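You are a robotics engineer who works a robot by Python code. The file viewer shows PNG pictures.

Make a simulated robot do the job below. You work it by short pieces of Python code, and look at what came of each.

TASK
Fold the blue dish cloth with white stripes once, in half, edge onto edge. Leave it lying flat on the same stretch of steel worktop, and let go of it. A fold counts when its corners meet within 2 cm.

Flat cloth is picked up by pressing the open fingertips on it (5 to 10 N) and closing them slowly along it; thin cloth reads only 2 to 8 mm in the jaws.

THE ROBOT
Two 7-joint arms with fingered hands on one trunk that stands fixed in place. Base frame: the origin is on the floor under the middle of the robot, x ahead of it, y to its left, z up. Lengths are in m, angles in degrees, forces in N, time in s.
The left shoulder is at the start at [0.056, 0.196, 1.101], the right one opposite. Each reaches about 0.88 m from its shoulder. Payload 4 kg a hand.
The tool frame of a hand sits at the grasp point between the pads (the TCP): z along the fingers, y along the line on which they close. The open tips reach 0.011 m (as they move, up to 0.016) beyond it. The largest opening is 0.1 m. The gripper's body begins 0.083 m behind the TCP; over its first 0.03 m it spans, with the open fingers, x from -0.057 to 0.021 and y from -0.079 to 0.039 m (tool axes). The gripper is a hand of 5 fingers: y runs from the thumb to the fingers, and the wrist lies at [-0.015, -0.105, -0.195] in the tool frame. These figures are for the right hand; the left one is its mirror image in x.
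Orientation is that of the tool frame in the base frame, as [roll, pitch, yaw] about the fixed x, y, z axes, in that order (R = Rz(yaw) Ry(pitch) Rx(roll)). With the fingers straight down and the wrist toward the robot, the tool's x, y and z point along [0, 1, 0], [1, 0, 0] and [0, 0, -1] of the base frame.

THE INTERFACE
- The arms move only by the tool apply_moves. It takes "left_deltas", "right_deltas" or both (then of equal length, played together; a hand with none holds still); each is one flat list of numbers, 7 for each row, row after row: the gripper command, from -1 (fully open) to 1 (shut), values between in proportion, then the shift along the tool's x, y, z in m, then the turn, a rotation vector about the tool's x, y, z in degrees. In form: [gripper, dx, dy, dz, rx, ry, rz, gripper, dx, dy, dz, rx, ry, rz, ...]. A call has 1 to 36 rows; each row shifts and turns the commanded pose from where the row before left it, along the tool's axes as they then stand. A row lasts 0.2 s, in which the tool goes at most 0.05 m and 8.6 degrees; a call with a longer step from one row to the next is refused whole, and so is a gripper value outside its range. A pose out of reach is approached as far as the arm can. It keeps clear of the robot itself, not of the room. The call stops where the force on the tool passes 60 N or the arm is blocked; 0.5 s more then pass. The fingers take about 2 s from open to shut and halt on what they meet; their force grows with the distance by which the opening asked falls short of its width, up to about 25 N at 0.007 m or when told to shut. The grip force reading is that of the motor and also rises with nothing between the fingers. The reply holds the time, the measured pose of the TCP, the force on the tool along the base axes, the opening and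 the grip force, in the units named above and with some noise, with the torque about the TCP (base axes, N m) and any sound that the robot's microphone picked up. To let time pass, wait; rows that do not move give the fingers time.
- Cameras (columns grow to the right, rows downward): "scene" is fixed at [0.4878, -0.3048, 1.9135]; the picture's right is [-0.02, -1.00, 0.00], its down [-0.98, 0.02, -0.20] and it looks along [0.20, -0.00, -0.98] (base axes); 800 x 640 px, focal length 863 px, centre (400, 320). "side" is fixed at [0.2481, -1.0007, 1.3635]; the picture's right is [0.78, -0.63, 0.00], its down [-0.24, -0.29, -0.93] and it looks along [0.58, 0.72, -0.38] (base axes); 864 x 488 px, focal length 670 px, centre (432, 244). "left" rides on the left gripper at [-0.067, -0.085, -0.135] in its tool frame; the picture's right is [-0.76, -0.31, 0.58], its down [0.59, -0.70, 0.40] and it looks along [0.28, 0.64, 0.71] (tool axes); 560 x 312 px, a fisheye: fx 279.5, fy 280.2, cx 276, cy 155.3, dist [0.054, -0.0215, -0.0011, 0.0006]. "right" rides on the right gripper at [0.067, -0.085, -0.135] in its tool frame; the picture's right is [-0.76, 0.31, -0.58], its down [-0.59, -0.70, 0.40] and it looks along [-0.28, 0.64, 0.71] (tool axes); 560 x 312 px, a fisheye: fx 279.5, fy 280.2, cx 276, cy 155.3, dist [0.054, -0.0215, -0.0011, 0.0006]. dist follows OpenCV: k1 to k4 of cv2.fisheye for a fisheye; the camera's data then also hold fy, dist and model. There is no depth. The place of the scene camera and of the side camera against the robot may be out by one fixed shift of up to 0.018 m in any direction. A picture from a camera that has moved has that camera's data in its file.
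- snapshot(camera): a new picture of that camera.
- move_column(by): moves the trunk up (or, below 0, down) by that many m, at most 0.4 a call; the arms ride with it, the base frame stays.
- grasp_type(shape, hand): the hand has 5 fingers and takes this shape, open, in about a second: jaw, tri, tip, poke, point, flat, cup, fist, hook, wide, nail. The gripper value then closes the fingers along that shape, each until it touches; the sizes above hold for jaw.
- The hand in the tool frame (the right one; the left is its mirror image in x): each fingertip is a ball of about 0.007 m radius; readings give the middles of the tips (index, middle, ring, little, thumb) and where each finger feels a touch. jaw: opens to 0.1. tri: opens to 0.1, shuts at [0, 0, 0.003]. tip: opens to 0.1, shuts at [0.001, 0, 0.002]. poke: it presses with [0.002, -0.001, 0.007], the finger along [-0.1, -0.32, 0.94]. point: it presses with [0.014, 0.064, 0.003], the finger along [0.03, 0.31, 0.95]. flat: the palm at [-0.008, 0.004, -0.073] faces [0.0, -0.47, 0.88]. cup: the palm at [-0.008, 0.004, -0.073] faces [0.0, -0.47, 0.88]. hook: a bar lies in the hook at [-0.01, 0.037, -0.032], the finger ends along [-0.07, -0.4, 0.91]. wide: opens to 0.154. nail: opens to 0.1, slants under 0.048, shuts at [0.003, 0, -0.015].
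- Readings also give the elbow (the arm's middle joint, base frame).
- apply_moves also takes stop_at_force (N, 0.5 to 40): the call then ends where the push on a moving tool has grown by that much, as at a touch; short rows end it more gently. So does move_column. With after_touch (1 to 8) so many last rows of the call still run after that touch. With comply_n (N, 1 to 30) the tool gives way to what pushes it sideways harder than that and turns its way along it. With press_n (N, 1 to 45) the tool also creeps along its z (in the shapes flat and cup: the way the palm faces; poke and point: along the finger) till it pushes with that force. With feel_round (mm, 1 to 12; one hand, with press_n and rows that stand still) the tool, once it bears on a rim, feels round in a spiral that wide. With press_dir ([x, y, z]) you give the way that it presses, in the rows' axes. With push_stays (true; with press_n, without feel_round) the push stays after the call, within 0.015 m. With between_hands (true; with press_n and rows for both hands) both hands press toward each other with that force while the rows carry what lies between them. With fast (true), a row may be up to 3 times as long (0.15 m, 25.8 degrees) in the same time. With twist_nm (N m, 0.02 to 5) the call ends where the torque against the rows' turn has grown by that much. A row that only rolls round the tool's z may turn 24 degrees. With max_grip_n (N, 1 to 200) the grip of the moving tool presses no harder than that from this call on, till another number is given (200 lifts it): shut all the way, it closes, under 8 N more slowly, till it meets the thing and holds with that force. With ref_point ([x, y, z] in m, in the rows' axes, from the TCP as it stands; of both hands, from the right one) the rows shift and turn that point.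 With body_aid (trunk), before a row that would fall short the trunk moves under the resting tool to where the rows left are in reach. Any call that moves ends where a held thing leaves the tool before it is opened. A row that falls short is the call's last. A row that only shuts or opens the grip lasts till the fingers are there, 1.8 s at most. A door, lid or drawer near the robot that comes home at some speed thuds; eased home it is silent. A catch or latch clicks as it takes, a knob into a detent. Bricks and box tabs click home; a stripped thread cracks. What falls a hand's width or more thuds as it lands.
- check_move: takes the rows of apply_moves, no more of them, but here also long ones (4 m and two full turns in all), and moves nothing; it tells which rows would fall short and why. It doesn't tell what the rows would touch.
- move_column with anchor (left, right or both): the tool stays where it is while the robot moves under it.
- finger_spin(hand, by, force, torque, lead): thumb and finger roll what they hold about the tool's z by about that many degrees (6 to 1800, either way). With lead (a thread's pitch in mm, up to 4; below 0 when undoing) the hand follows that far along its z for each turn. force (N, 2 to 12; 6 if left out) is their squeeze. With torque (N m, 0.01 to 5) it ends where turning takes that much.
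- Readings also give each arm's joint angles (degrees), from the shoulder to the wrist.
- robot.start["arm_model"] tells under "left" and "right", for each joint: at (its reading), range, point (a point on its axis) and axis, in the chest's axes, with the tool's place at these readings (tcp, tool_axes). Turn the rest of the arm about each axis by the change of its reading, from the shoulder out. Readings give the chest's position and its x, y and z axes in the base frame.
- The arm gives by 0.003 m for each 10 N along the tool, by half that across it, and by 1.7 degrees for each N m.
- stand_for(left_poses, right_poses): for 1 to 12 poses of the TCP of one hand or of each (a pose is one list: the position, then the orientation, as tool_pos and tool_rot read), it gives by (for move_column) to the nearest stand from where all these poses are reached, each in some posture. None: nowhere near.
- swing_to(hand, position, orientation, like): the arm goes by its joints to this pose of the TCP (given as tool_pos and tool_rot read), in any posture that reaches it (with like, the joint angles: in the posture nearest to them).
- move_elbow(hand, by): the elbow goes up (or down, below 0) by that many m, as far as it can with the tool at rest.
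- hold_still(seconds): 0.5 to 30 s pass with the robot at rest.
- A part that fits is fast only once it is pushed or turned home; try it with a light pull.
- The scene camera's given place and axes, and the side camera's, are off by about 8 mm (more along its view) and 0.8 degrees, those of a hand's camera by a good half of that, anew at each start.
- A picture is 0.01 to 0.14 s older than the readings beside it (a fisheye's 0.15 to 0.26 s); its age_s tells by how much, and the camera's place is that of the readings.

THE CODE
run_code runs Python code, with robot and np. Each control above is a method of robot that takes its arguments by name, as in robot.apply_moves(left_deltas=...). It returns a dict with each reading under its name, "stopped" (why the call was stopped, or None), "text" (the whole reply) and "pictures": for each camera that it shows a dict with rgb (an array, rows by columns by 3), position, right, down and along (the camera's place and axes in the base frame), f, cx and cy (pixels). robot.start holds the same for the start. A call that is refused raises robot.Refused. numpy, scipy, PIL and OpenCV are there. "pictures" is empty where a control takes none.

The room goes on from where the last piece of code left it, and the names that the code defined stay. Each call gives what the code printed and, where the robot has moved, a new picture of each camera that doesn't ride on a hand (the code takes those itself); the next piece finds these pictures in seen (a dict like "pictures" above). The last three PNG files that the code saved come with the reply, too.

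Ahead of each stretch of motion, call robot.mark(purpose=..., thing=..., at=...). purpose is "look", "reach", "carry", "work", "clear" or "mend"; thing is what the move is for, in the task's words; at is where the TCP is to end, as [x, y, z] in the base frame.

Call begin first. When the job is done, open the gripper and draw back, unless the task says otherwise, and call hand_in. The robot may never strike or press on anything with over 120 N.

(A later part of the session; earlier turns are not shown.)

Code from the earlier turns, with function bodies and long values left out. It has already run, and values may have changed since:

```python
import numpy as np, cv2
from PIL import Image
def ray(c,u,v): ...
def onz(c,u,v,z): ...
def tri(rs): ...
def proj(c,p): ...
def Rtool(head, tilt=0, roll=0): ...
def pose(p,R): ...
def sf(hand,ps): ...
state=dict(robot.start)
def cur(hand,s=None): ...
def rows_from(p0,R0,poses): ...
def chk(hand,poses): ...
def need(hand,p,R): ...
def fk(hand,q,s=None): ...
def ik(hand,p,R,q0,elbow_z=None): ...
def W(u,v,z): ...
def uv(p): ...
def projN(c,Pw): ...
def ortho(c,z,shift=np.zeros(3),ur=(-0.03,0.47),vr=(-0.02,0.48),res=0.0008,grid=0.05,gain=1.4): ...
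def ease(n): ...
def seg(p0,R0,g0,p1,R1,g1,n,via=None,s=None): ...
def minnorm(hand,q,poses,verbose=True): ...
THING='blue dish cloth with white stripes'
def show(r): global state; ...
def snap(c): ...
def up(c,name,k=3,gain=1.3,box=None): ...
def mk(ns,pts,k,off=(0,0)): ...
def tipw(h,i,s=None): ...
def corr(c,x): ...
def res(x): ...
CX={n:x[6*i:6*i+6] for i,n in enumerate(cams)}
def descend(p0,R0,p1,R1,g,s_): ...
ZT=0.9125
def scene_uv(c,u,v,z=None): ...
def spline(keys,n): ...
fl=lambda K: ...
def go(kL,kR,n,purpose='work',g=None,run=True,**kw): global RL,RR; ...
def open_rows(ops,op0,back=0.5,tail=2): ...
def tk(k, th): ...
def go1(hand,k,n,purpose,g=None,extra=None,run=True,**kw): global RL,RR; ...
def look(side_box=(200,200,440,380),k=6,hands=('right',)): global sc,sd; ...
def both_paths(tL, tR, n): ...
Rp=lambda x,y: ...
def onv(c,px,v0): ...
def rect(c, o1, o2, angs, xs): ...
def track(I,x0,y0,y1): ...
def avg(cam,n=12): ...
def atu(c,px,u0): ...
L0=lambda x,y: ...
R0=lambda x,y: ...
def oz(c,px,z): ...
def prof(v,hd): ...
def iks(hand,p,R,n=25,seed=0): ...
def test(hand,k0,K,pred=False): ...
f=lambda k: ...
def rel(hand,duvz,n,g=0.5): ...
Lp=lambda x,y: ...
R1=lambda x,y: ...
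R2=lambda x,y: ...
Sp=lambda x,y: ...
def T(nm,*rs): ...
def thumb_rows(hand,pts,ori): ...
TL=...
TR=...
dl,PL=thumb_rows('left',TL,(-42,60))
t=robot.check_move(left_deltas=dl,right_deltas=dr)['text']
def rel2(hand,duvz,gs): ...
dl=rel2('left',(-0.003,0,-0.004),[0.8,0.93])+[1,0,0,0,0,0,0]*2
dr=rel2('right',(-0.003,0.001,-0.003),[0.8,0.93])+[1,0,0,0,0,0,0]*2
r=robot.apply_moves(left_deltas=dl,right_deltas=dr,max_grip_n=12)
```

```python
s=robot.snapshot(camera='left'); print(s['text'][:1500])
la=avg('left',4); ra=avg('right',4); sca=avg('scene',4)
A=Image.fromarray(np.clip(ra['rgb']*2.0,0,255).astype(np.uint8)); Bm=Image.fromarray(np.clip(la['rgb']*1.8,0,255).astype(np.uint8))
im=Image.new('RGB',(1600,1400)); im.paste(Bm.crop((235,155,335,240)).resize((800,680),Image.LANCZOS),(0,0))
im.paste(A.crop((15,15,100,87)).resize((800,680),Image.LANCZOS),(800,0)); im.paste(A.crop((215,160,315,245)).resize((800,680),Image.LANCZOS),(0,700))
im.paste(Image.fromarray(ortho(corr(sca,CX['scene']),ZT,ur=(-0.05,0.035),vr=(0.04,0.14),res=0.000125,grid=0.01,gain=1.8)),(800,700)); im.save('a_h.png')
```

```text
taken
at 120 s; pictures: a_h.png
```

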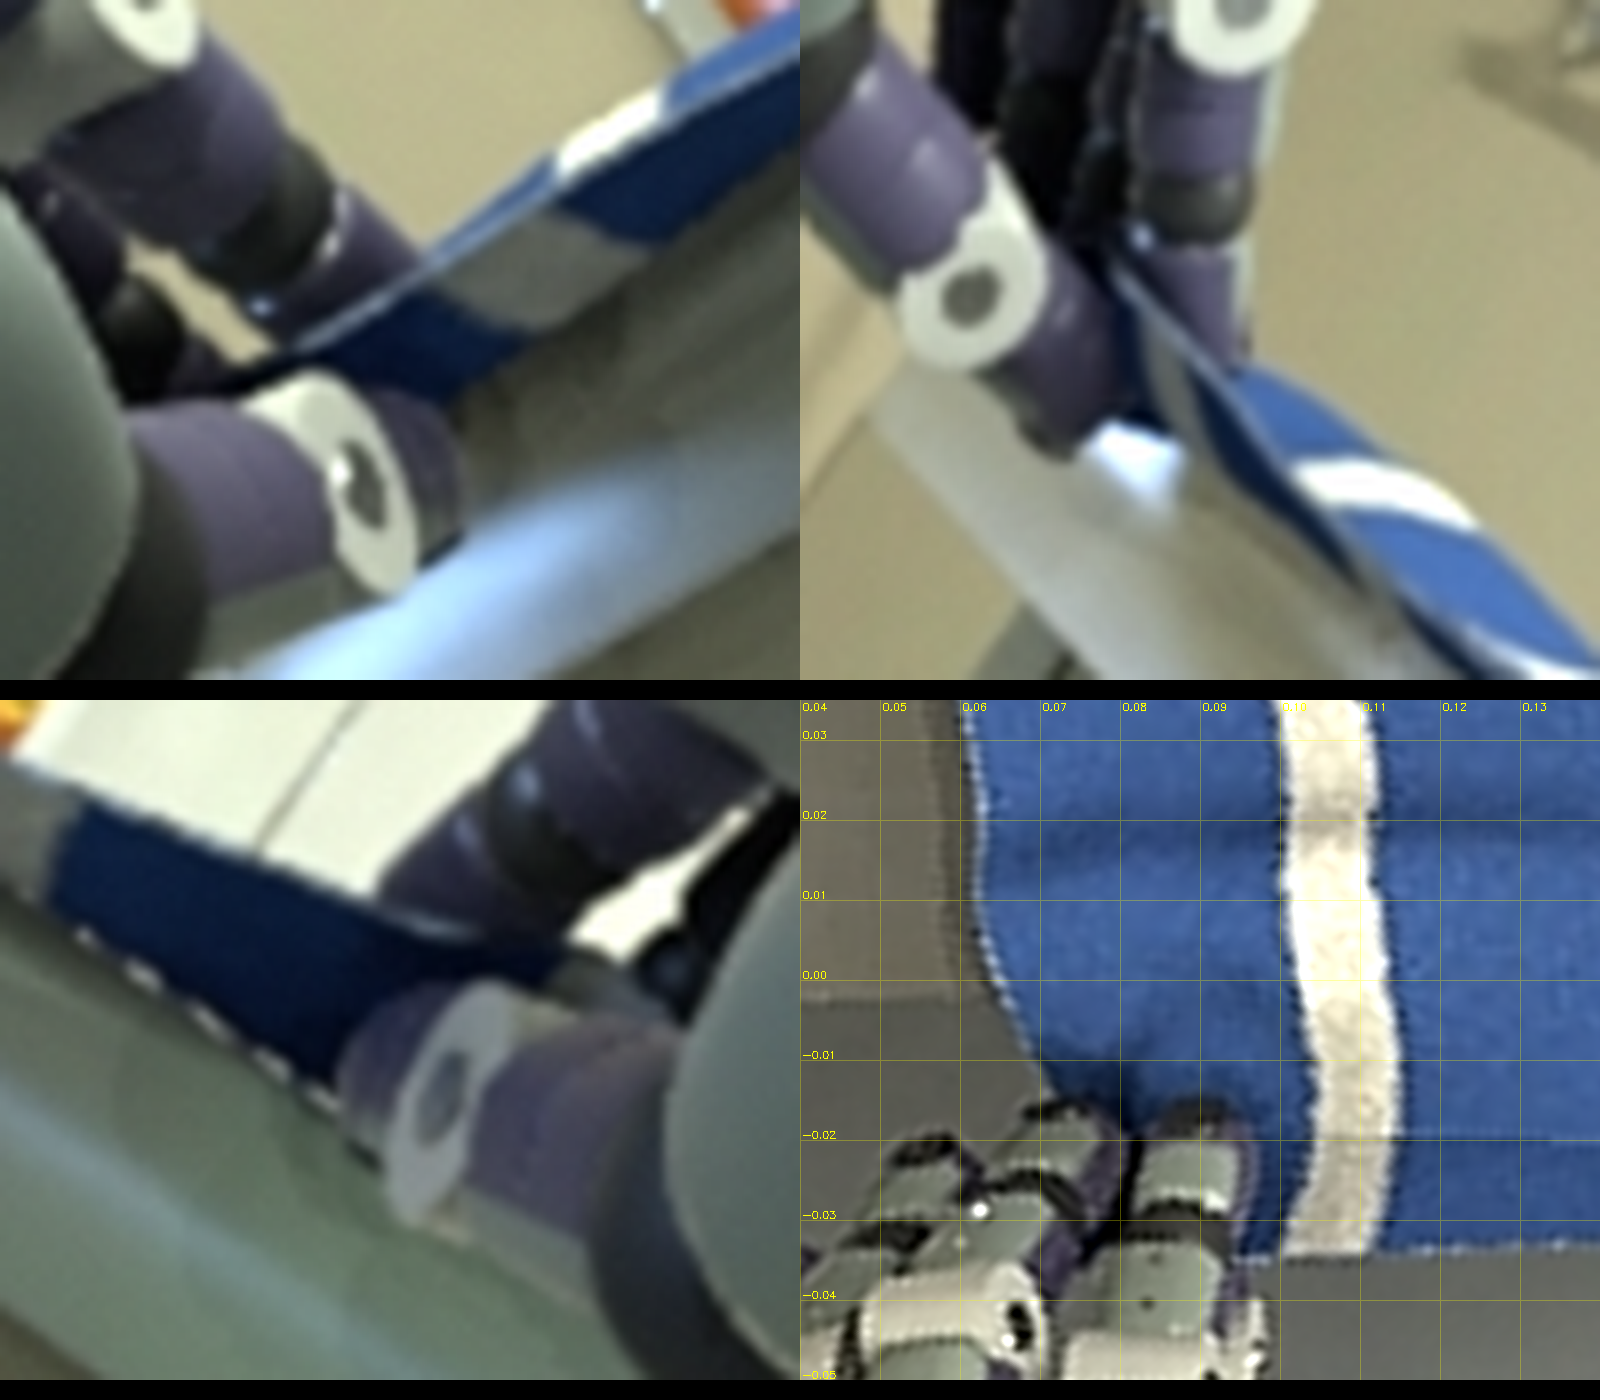

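```python
pL=uv(cur('left')[0]); pR=uv(cur('right')[0])
kL=[(*pL,-42,60),(-0.018,0.085,0.948,-42,58),(0.022,0.088,1.025,-42,52)]
kR=[(*pR,-18,60),(-0.010,0.351,0.952,-20,57),(0.028,0.354,1.027,-27,48)]
r=go(kL,kR,9,'mend')
look(side_box=(150,120,410,380),k=5,hands=('left','right'))
```

```text
every row is in reach
stopped: None t 124.8
left uv [0.0208 0.0856 1.0257] rot [127.5, 0.3, 47.8] F [-0.8, 0.3, -0.4] T [0.01, -0.02, -0.02] gap 0.0 grip 12.0 
   q [74.2, 26.4, -63.0, 86.4, 32.2, -17.9, 35.0] elbow [-0.509  0.065  0.996] 
   tips [[-0.0066, 0.0041, 0.0007], [0.0121, 0.0006, 0.0049], [0.0281, -0.0002, 0.001], [0.0438, 0.002, -0.0136], [0.0004, -0.0067, 0.0036]]
right uv [0.0264 0.3543 1.0281] rot [131.9, 0.1, 62.7] F [0.1, 0.0, -0.1] T [0.02, 0.0, 0.02] gap 0.0 grip 12.3 
   q [82.6, 59.7, -80.1, 140.3, -2.6, -107.2, 87.3] elbow [-0.024  0.711  1.06 ] 
   tips [[0.0061, 0.0127, 0.0032], [-0.0118, 0.002, 0.0045], [-0.027, 0.0019, 0.0008], [-0.0428, 0.0042, -0.0132], [0.0, -0.0018, 0.002]]
chest [0.0353, -0.0003, 1.1082]
{"left joints allow a turn about the tool's z of": [300.0, -200.0], "right joints allow a turn about the tool's z of": [10.0, -300.0]}
at 127 s; pictures: scene, side, a_o.png, a_side.png, a_h.png
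```

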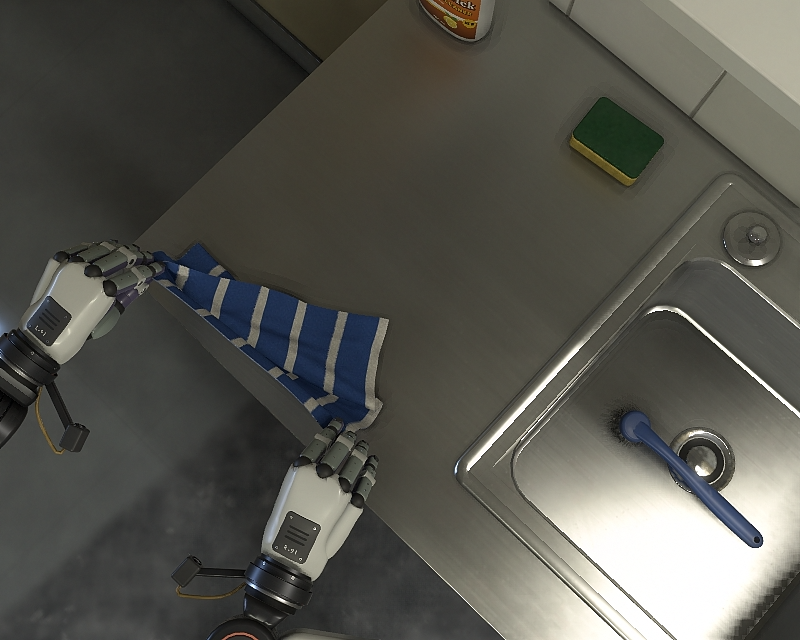

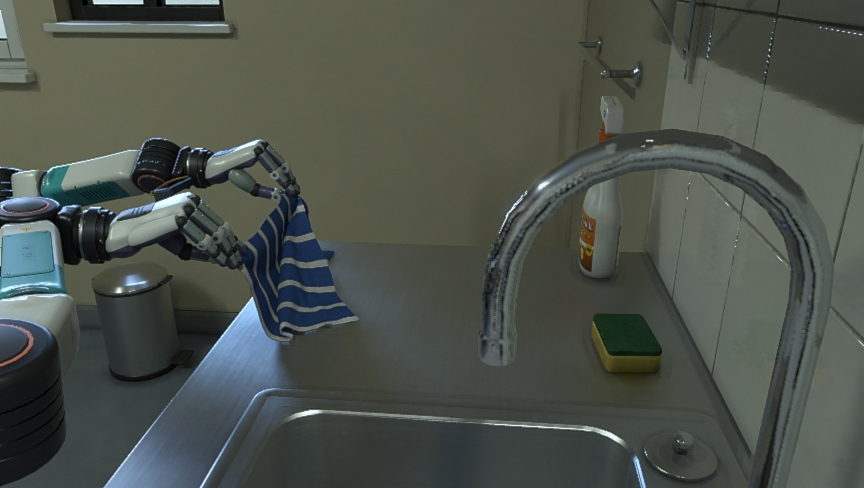

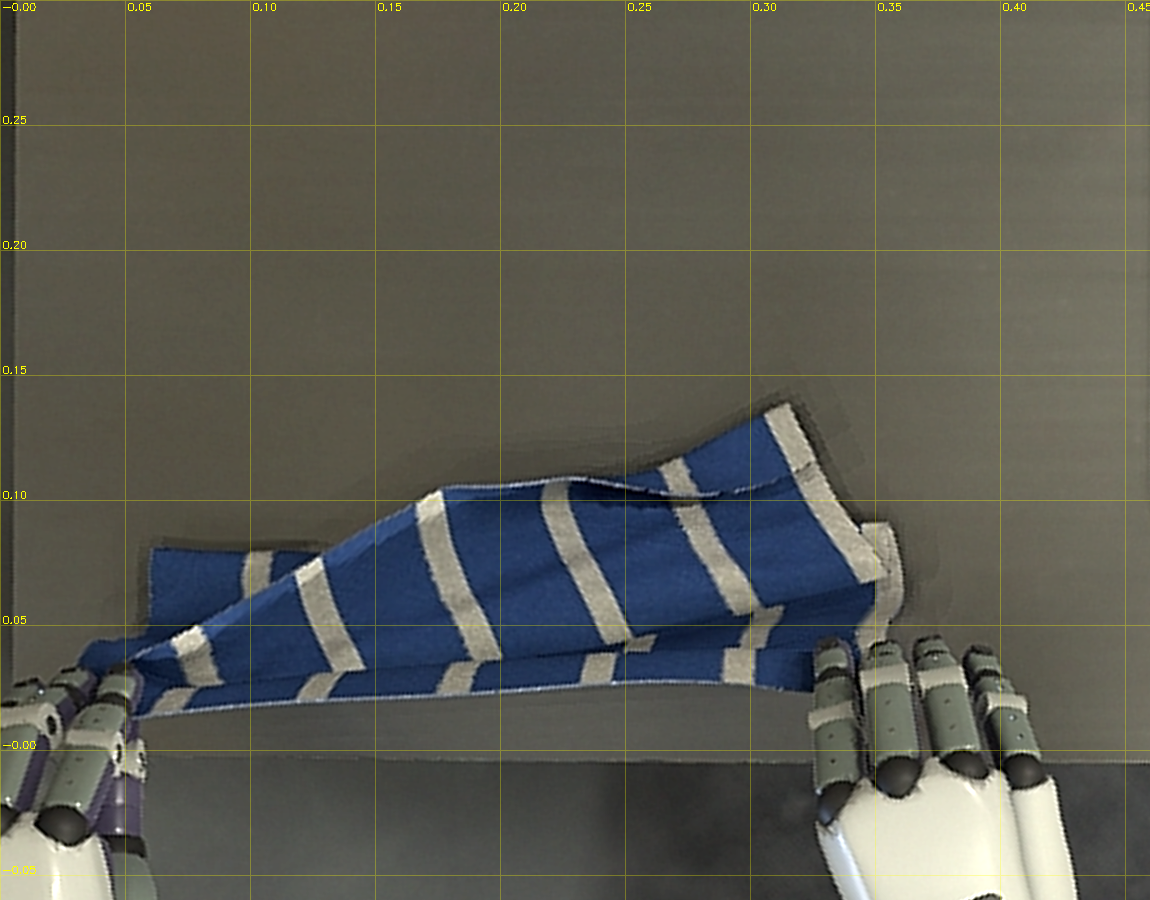

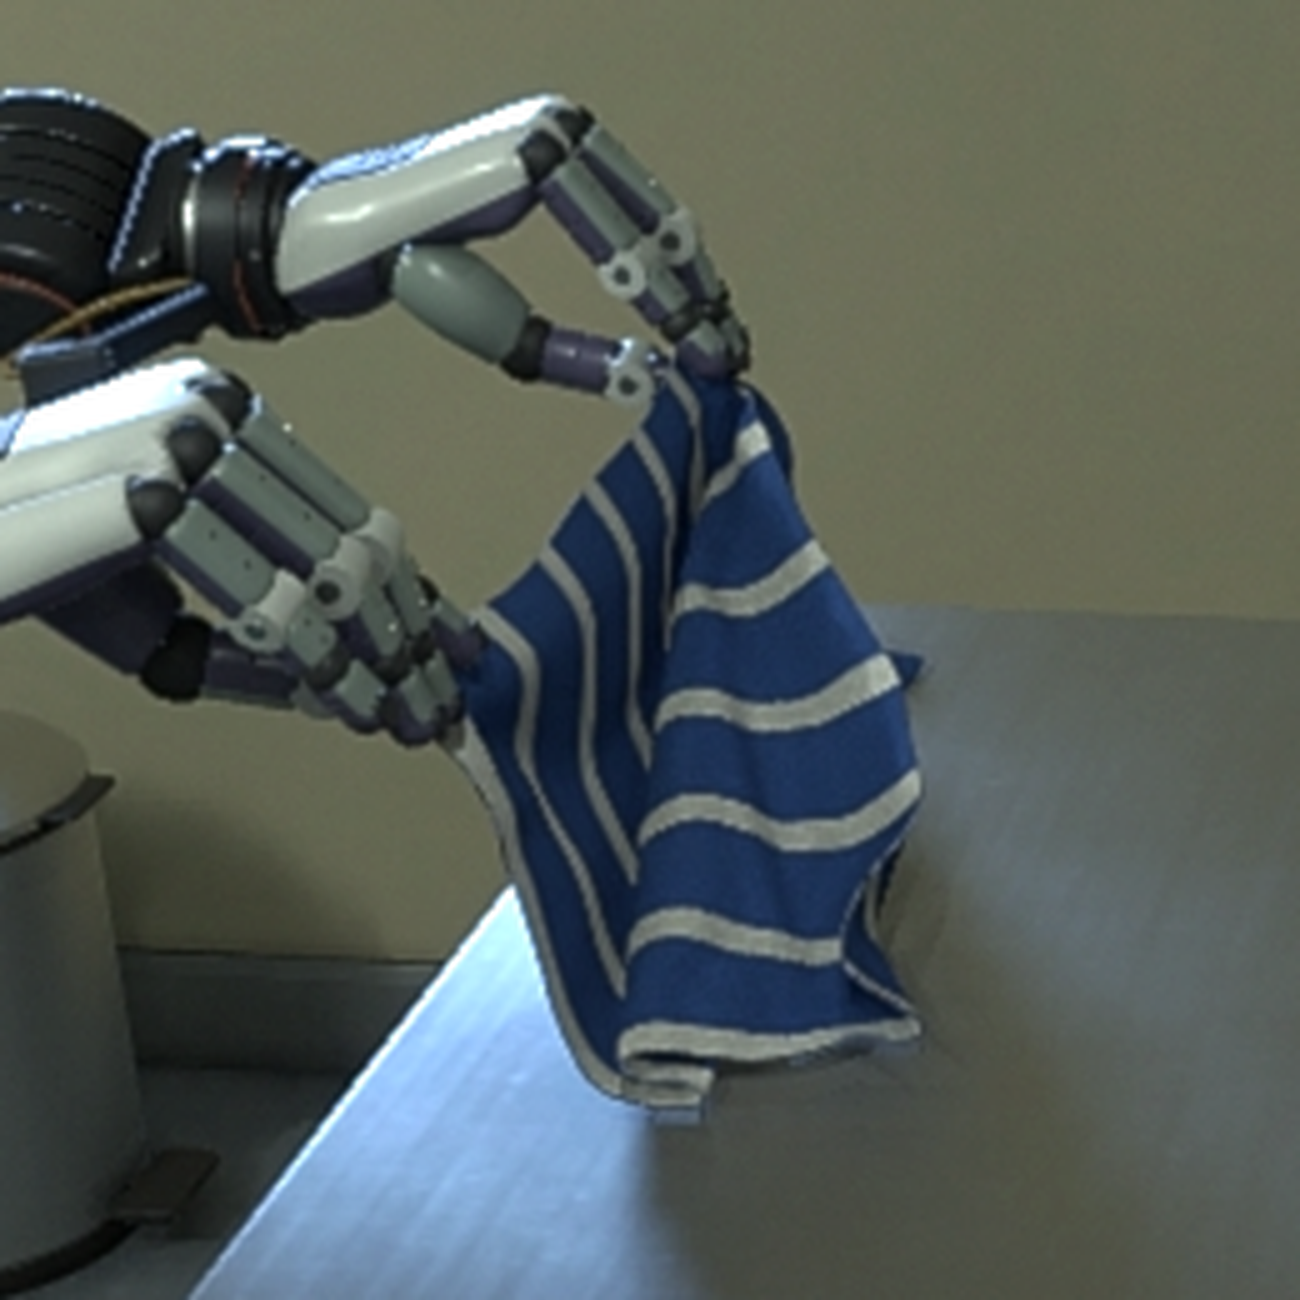

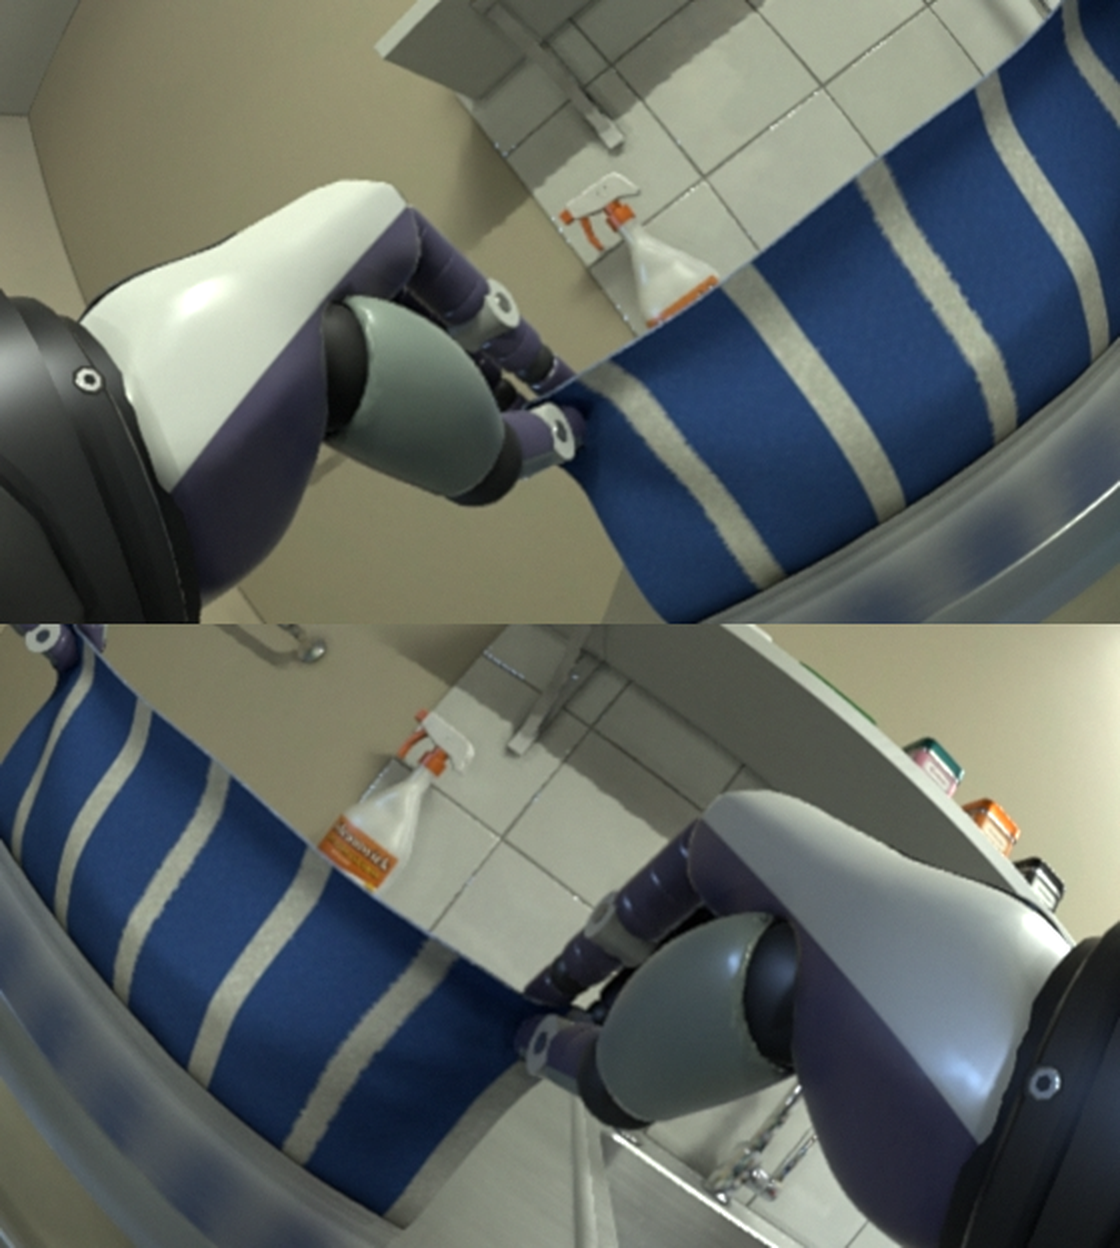

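```python
robot.mark(purpose='mend',thing=THING,at=[float(x) for x in cur('left')[0]])
r=robot.apply_moves(left_deltas=[1,0,0,0,0,0,0]*3,max_grip_n=200); show(r)
sd=snap('side'); sc=snap('scene')
up(sd,'a_side.png',14,1.7,(250,165,335,235)); up(sc,'a_sc.png',12,1.7,(120,225,230,305))
```

```text
stopped: None t 127.9
left uv [0.0207 0.0861 1.028 ] rot [127.4, 0.2, 47.8] F [3.3, 5.8, 1.7] T [0.07, 0.08, -0.03] gap 0.0 grip 24.9 
   q [74.3, 26.6, -63.0, 86.6, 32.3, -17.9, 35.0] elbow [-0.509  0.064  0.998] 
   tips [[-0.0055, 0.0053, 0.0014], [0.0107, -0.0003, 0.0039], [0.0281, -0.0002, 0.001], [0.0438, 0.002, -0.0136], [0.0003, -0.0061, 0.0027]]
right uv [0.0262 0.3546 1.0284] rot [131.9, 0.0, 62.8] F [0.6, 1.4, -0.1] T [-0.06, -0.03, 0.01] gap 0.0 grip 12.2 
   q [82.6, 59.7, -80.1, 140.3, -2.7, -107.2, 87.3] elbow [-0.024  0.711  1.06 ] 
   tips [[0.0061, 0.0127, 0.0032], [-0.0118, 0.002, 0.0045], [-0.027, 0.0019, 0.0008], [-0.0428, 0.0042, -0.0132], [0.0, -0.0018, 0.002]]
chest [0.0353, -0.0003, 1.1082]
{'left_mean force': [1.01, 1.39, 1.05], 'right_mean force': [0.33, 0.61, -0.05], "left joints allow a turn about the tool's z of": [300.0, -200.0]}
at 128 s; pictures: scene, side, a_side.png, a_sc.png
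```

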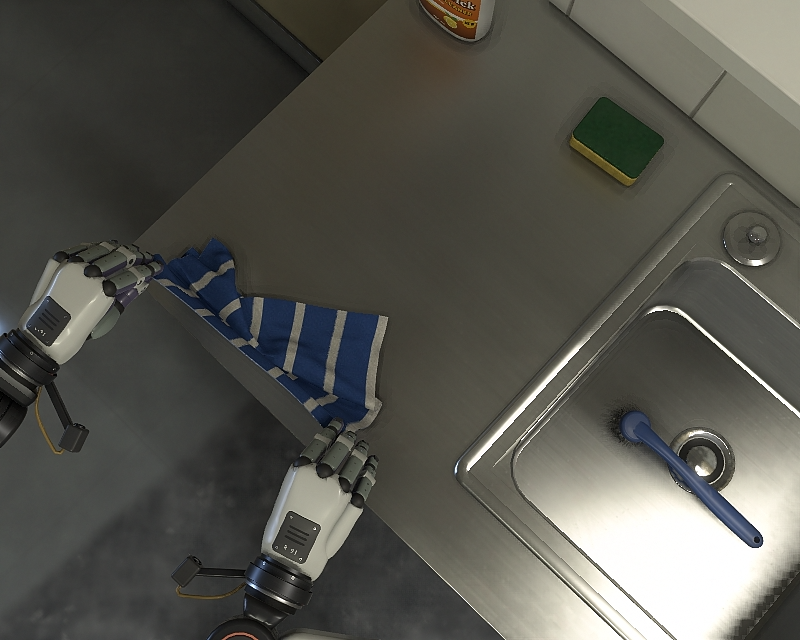

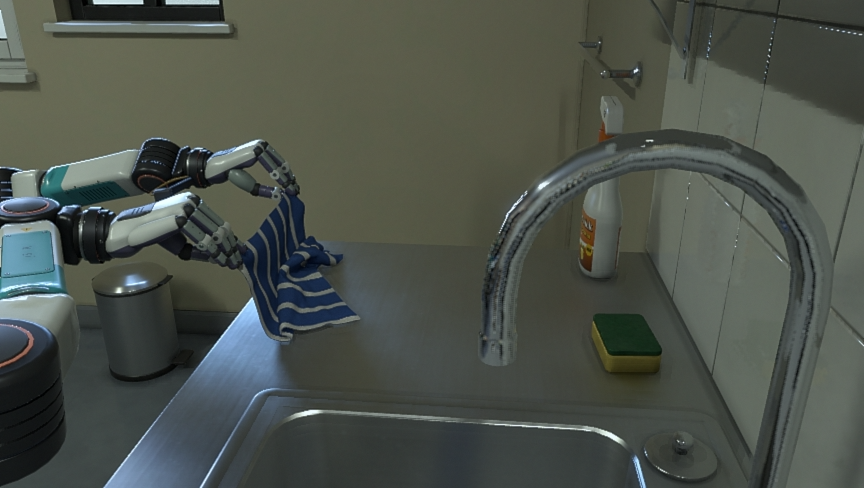

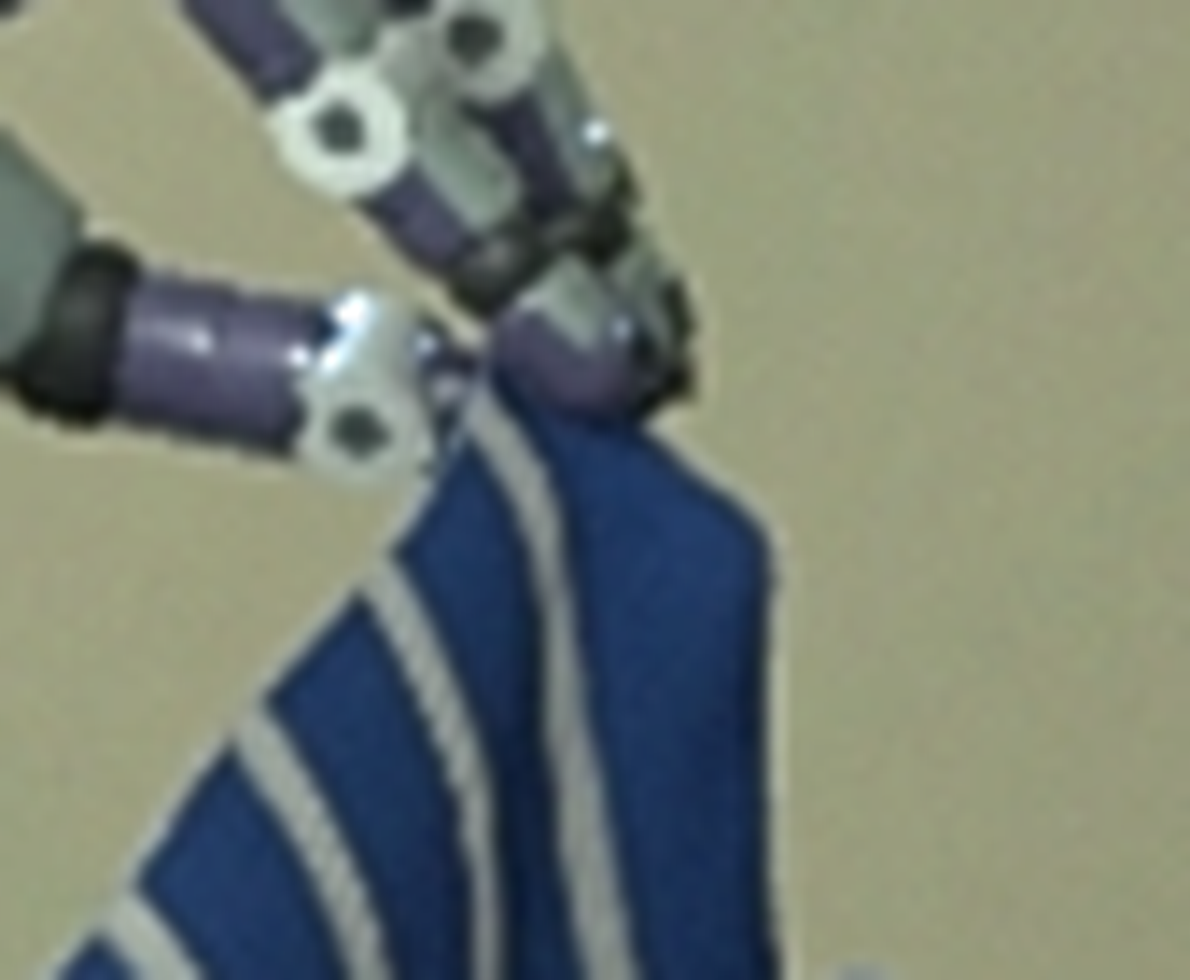

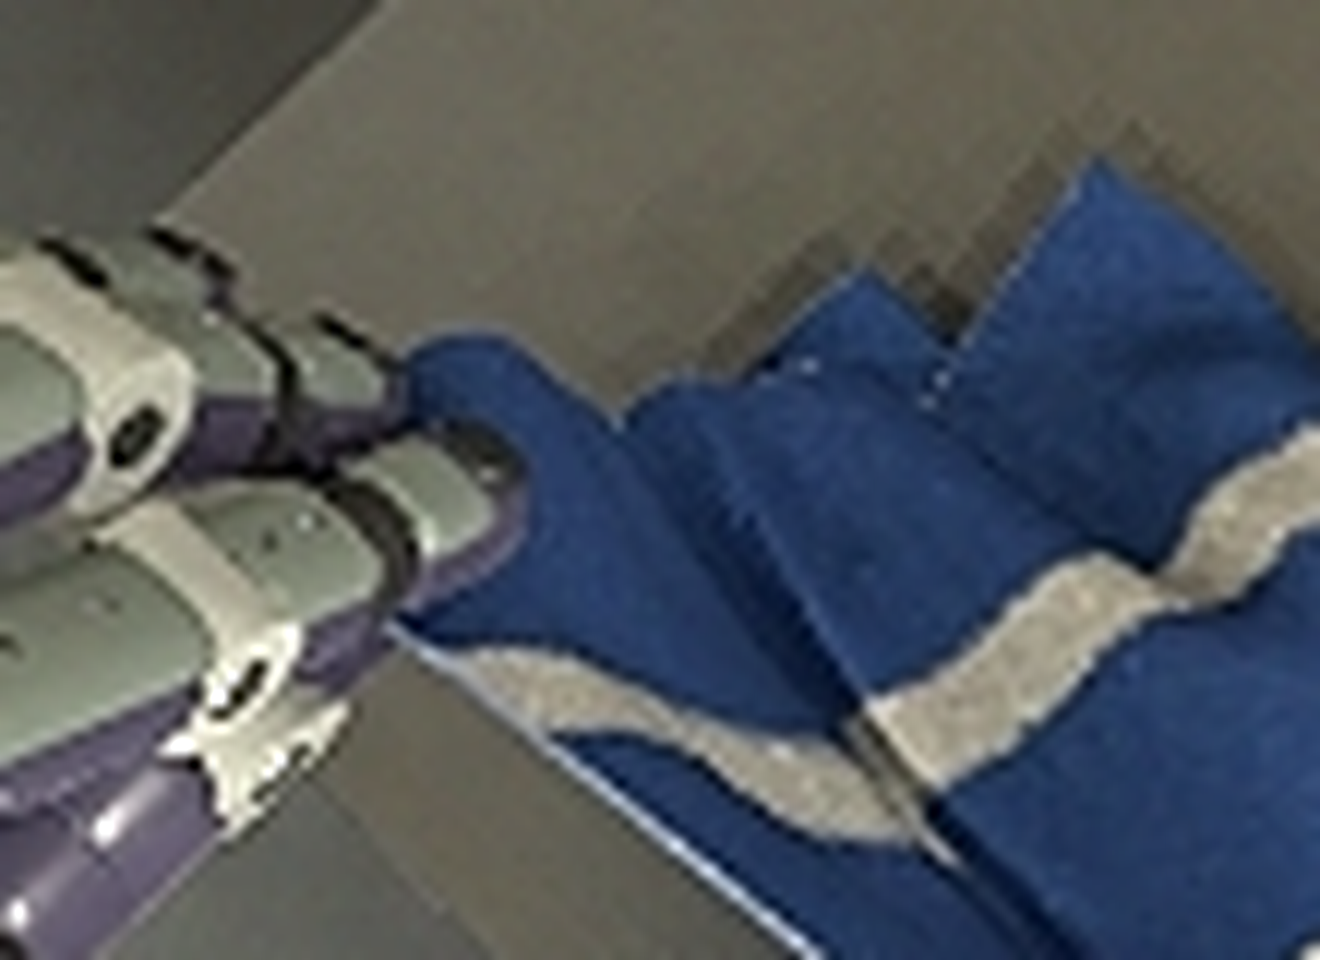

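```python
pL=uv(cur('left')[0]); pR=uv(cur('right')[0])
kL=[(0.0208,0.0858,1.0265,-42,52),(0.038,0.094,1.13,-42,46),(0.022,0.100,1.232,-42,42)]
kR=[(*pR,-27,48),(0.042,0.361,1.13,-30,41),(0.024,0.366,1.232,-29,36)]
r=go(kL,kR,12,'mend',max_grip_n=12)
sd=snap('side'); sc=snap('scene')
up(sd,'a_side.png',3.5,1.4,(130,0,430,380))
Image.fromarray(ortho(corr(sc,CX['scene']),ZT,ur=(-0.08,0.2),vr=(-0.06,0.46),res=0.0005,grid=0.05)).save('a_o.png')
```

```text
every row is in reach
stopped: None t 134.1
left uv [0.0198 0.1015 1.2307] rot [137.8, -0.1, 48.2] F [0.0, 0.2, -0.3] T [0.0, 0.0, -0.02] gap 0.0 grip 11.7 
   q [106.4, 22.4, -70.1, 76.1, 70.7, -38.2, 21.0] elbow [-0.476  0.071  1.171] 
   tips [[-0.0068, 0.0049, 0.0012], [0.0113, 0.0013, 0.0048], [0.0281, -0.0002, 0.001], [0.0438, 0.002, -0.0136], [-0.0012, -0.0053, 0.004]]
right uv [0.024  0.3673 1.2317] rot [143.7, 0.4, 61.0] F [-0.3, 0.6, 0.1] T [-0.03, 0.0, -0.05] gap 0.0 grip 12.2 
   q [111.3, 52.5, -62.5, 124.3, 39.2, -115.2, 69.0] elbow [-0.023  0.673  1.178] 
   tips [[0.0061, 0.0127, 0.0032], [-0.0118, 0.002, 0.0045], [-0.027, 0.0019, 0.0008], [-0.0428, 0.0042, -0.0132], [0.0018, 0.0002, 0.0016]]
chest [0.036, -0.0003, 1.108]
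{"left joints allow a turn about the tool's z of": [60.0, -120.0], "right joints allow a turn about the tool's z of": [100.0, -240.0]}
at 134 s; pictures: scene, side, a_side.png, a_o.png
```

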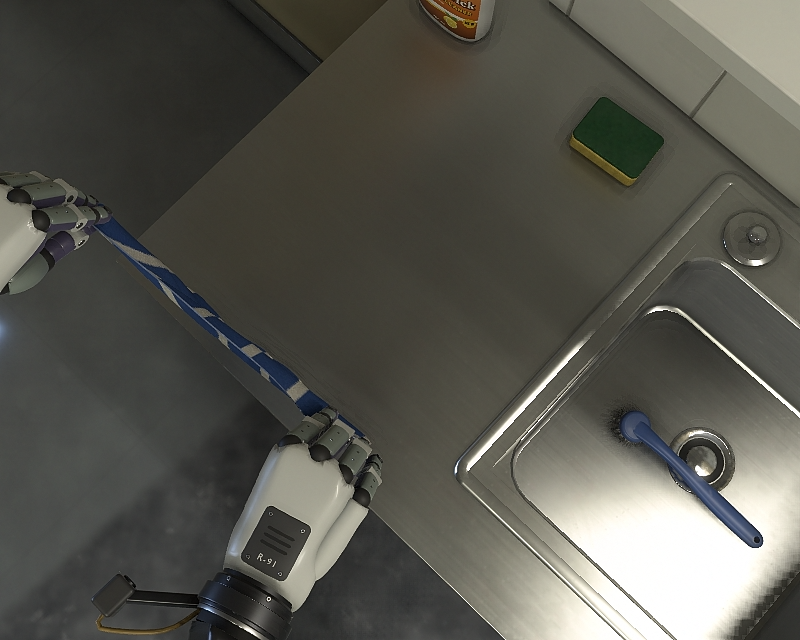

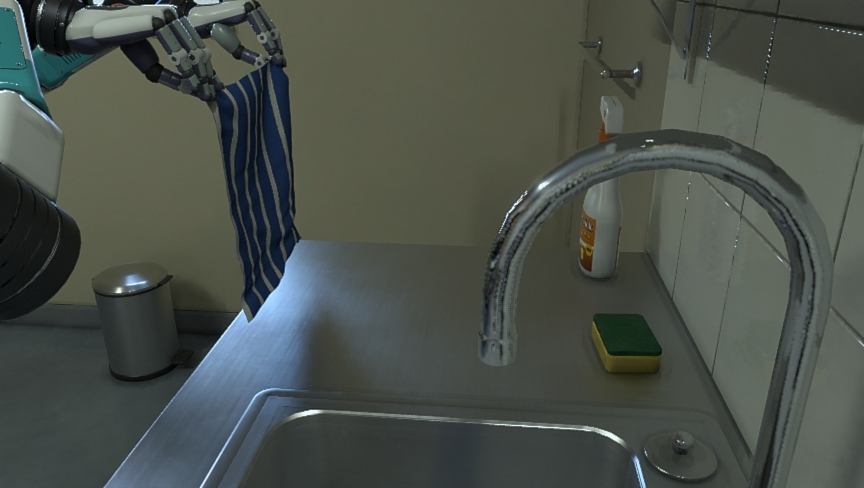

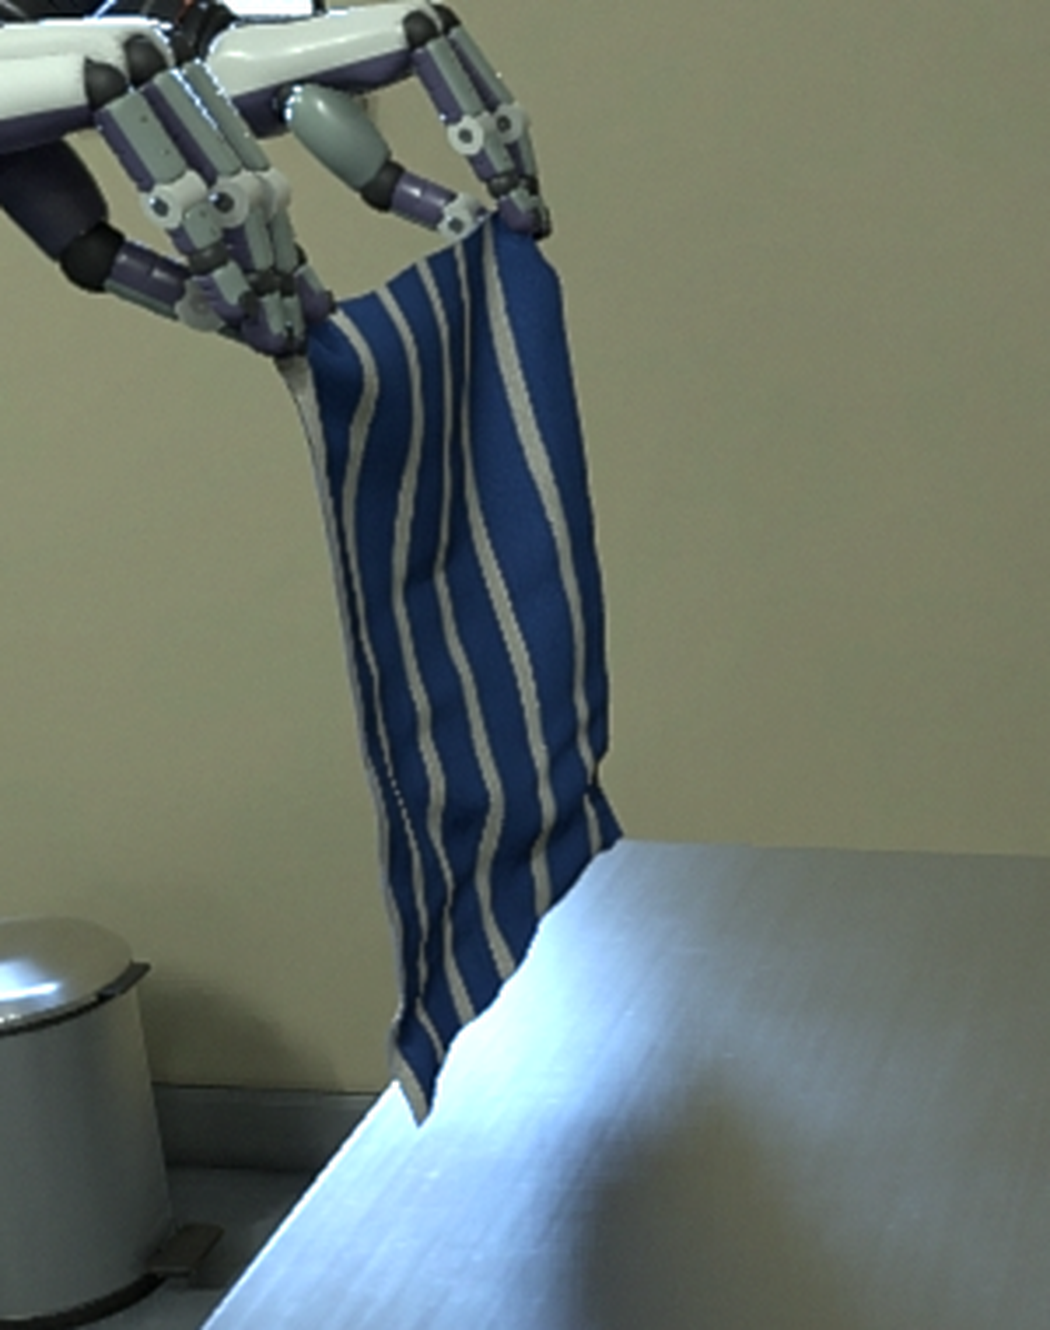

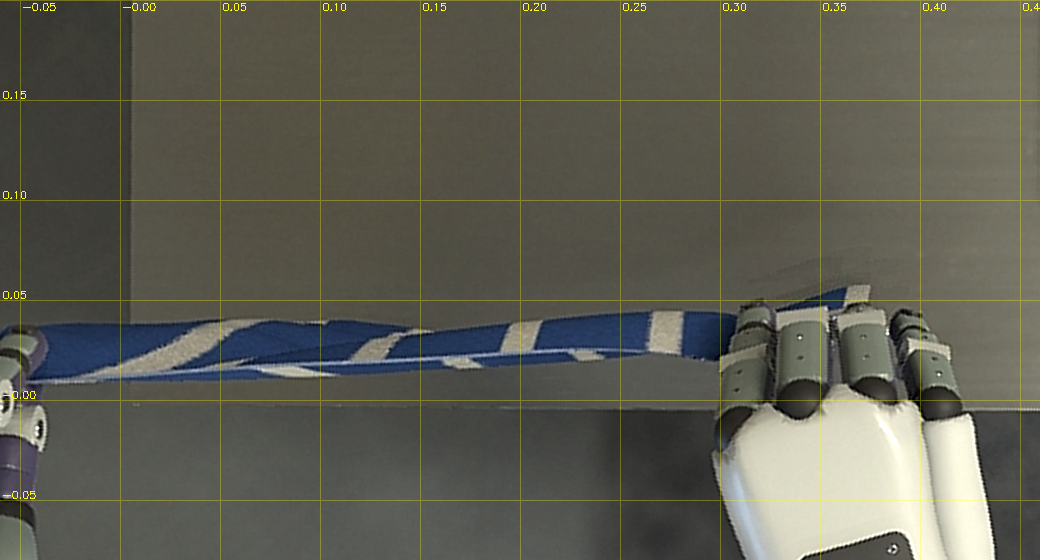

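```python
cs=corr(sd,CX['side']); Sp=lambda x,y:(130+x/3.5,y/3.5)
for nm,px,v in [('D',(420,1128),0.372),('S5',(445,1058),0.325),('S4',(468,1020),0.275),('S3',(508,980),0.225),('S2',(543,912),0.175),('S1',(597,850),0.13),('A',(622,838),0.09)]:
    print(nm,onv(cs,Sp(*px),v))
k0L=(0.022,0.100,1.232,-42,42); k0R=(0.024,0.366,1.232,-29,36)
base=[(-0.02,1.229),(-0.044,1.208),(-0.038,1.182),(0.0,1.177),(0.052,1.174),(0.11,1.125),(0.178,1.066)]
tl=[38,36,38,41,45,51,58]; tr=[26,22,24,30,36,40,44]
kL=[k0L]+[(u,0.100,z,-42,t) for (u,z),t in zip(base,tl)]
kR=[k0R]+[(u,0.366,z,-29,t) for (u,z),t in zip(base,tr)]
go(kL,kR,26,'work',run=False)
minnorm('right',state['right_joint angles'],spline(kR,26)[::3]);
```

```text
D [0.0454 0.372  0.9456]
S5 [0.039  0.325  0.9497]
S4 [0.0303 0.275  0.941 ]
S3 [0.0304 0.225  0.9354]
S2 [0.0311 0.175  0.945 ]
S1 [0.0436 0.13   0.9568]
A [0.0436 0.09   0.9469]
every row is in reach
every row is in reach
left fingertips at the last pose, as now bent (base frame): [[0.819, -0.19, 1.07], [0.832, -0.177, 1.065], [0.84, -0.162, 1.066], [0.842, -0.143, 1.075], [0.82, -0.183, 1.059]]
right fingertips at the last pose, as now bent (base frame): [[0.648, -0.372, 1.071], [0.634, -0.385, 1.063], [0.624, -0.396, 1.066], [0.609, -0.406, 1.077], [0.637, -0.371, 1.063]]
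[0.016 0.366 1.232] [ 113.   52.  -64.  124.   43. -115.   71.] elbow [-0.023  0.674  1.186] err 0.0048
[-0.014  0.366  1.23 ] [ 122.   50.  -69.  122.   55. -115.   77.] elbow [-0.032  0.671  1.217] err 0.0129
[-0.044  0.366  1.206] [ 127.   50.  -77.  125.   66. -115.   86.] elbow [-0.04   0.676  1.237] err 0.0094
[-0.016  0.366  1.178] [ 125.   54.  -81.  129.   55. -113.   86.] elbow [-0.034  0.694  1.216] err 0.0
[0.039 0.366 1.175] [ 122.   59.  -85.  128.   43. -104.   82.] elbow [-0.032  0.719  1.194] err 0.0
[0.083 0.366 1.154] [118.  63. -89. 126.  34. -97.  81.] elbow [-0.031  0.736  1.174] err 0.0
[0.119 0.366 1.118] [113.  66. -92. 124.  26. -90.  83.] elbow [-0.031  0.748  1.153] err 0.0
[0.15  0.366 1.091] [110.  67. -95. 121.  19. -84.  85.] elbow [-0.031  0.754  1.14 ] err 0.0
[0.173 0.366 1.071] [107.  67. -96. 118.  15. -79.  87.] elbow [-0.031  0.755  1.131] err 0.0
at 137 s; pictures: scene, side
```

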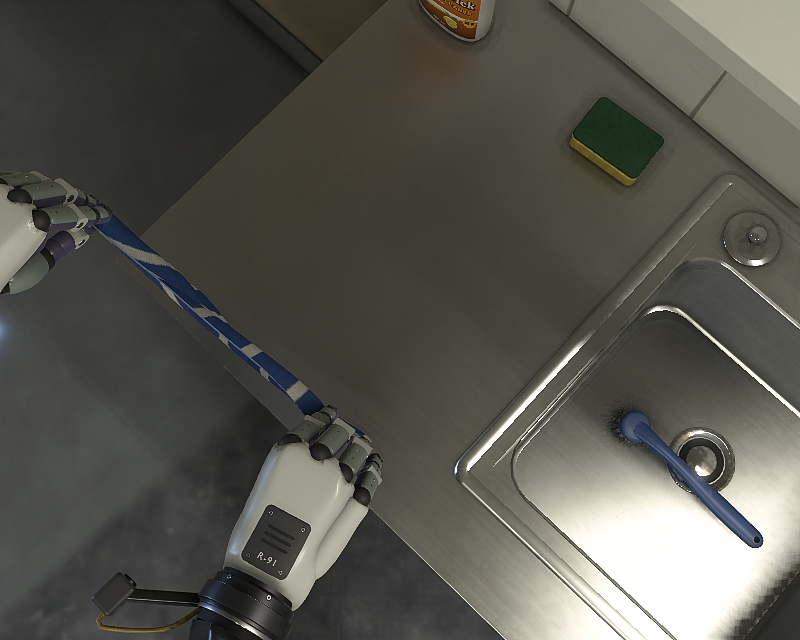

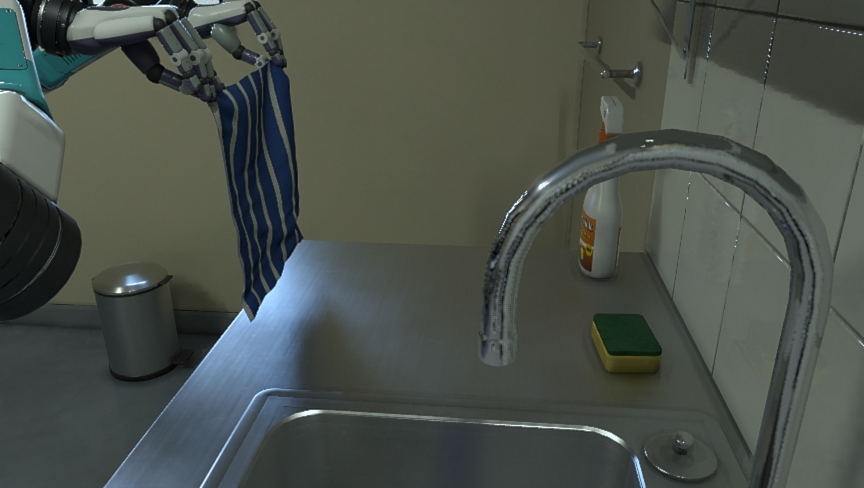

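```python
base=[(-0.02,1.226),(-0.046,1.203),(-0.040,1.175),(0.0,1.169),(0.056,1.166),(0.115,1.116),(0.180,1.056)]
tl=[38,36,38,41,45,51,58]; tr=[26,22,24,30,36,40,44]; hr=[-26,-24,-24,-26,-28,-31,-34]
kL=[k0L]+[(u,0.100,z,-42,t) for (u,z),t in zip(base,tl)]
kR=[k0R]+[(u,0.366,z,h,t) for (u,z),t,h in zip(base,tr,hr)]
r=go(kL,kR,28,'work')
look(side_box=(190,130,430,380),k=5,hands=('left','right'))
```

```text
every row is in reach
stopped: None t 145.9
left uv [0.1801 0.1012 1.0553] rot [121.7, 0.2, 48.3] F [-0.4, 0.1, 0.1] T [-0.01, 0.05, -0.01] gap 0.0 grip 11.4 
   q [94.1, -5.0, -93.5, 31.0, 59.1, 10.9, 32.7] elbow [-0.349  0.174  1.091] 
   tips [[-0.0068, 0.0049, 0.0012], [0.0113, 0.0013, 0.0048], [0.0281, -0.0002, 0.001], [0.0438, 0.002, -0.0136], [-0.0012, -0.0053, 0.004]]
right uv [0.1809 0.3663 1.0555] rot [135.8, 0.2, 56.0] F [-0.6, -0.4, -0.8] T [-0.01, 0.0, -0.02] gap 0.0 grip 11.8 
   q [107.5, 64.3, -100.5, 115.2, 12.6, -84.2, 91.5] elbow [-0.025  0.738  1.136] 
   tips [[0.0061, 0.0127, 0.0032], [-0.0118, 0.002, 0.0045], [-0.027, 0.0019, 0.0008], [-0.0428, 0.0042, -0.0132], [0.0018, 0.0002, 0.0016]]
chest [0.0348, -0.0004, 1.1102]
{"left joints allow a turn about the tool's z of": [10.0, 0.0], "right joints allow a turn about the tool's z of": [90.0, -250.0]}
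at 147 s; pictures: scene, side, a_o.png, a_side.png, a_h.png
```

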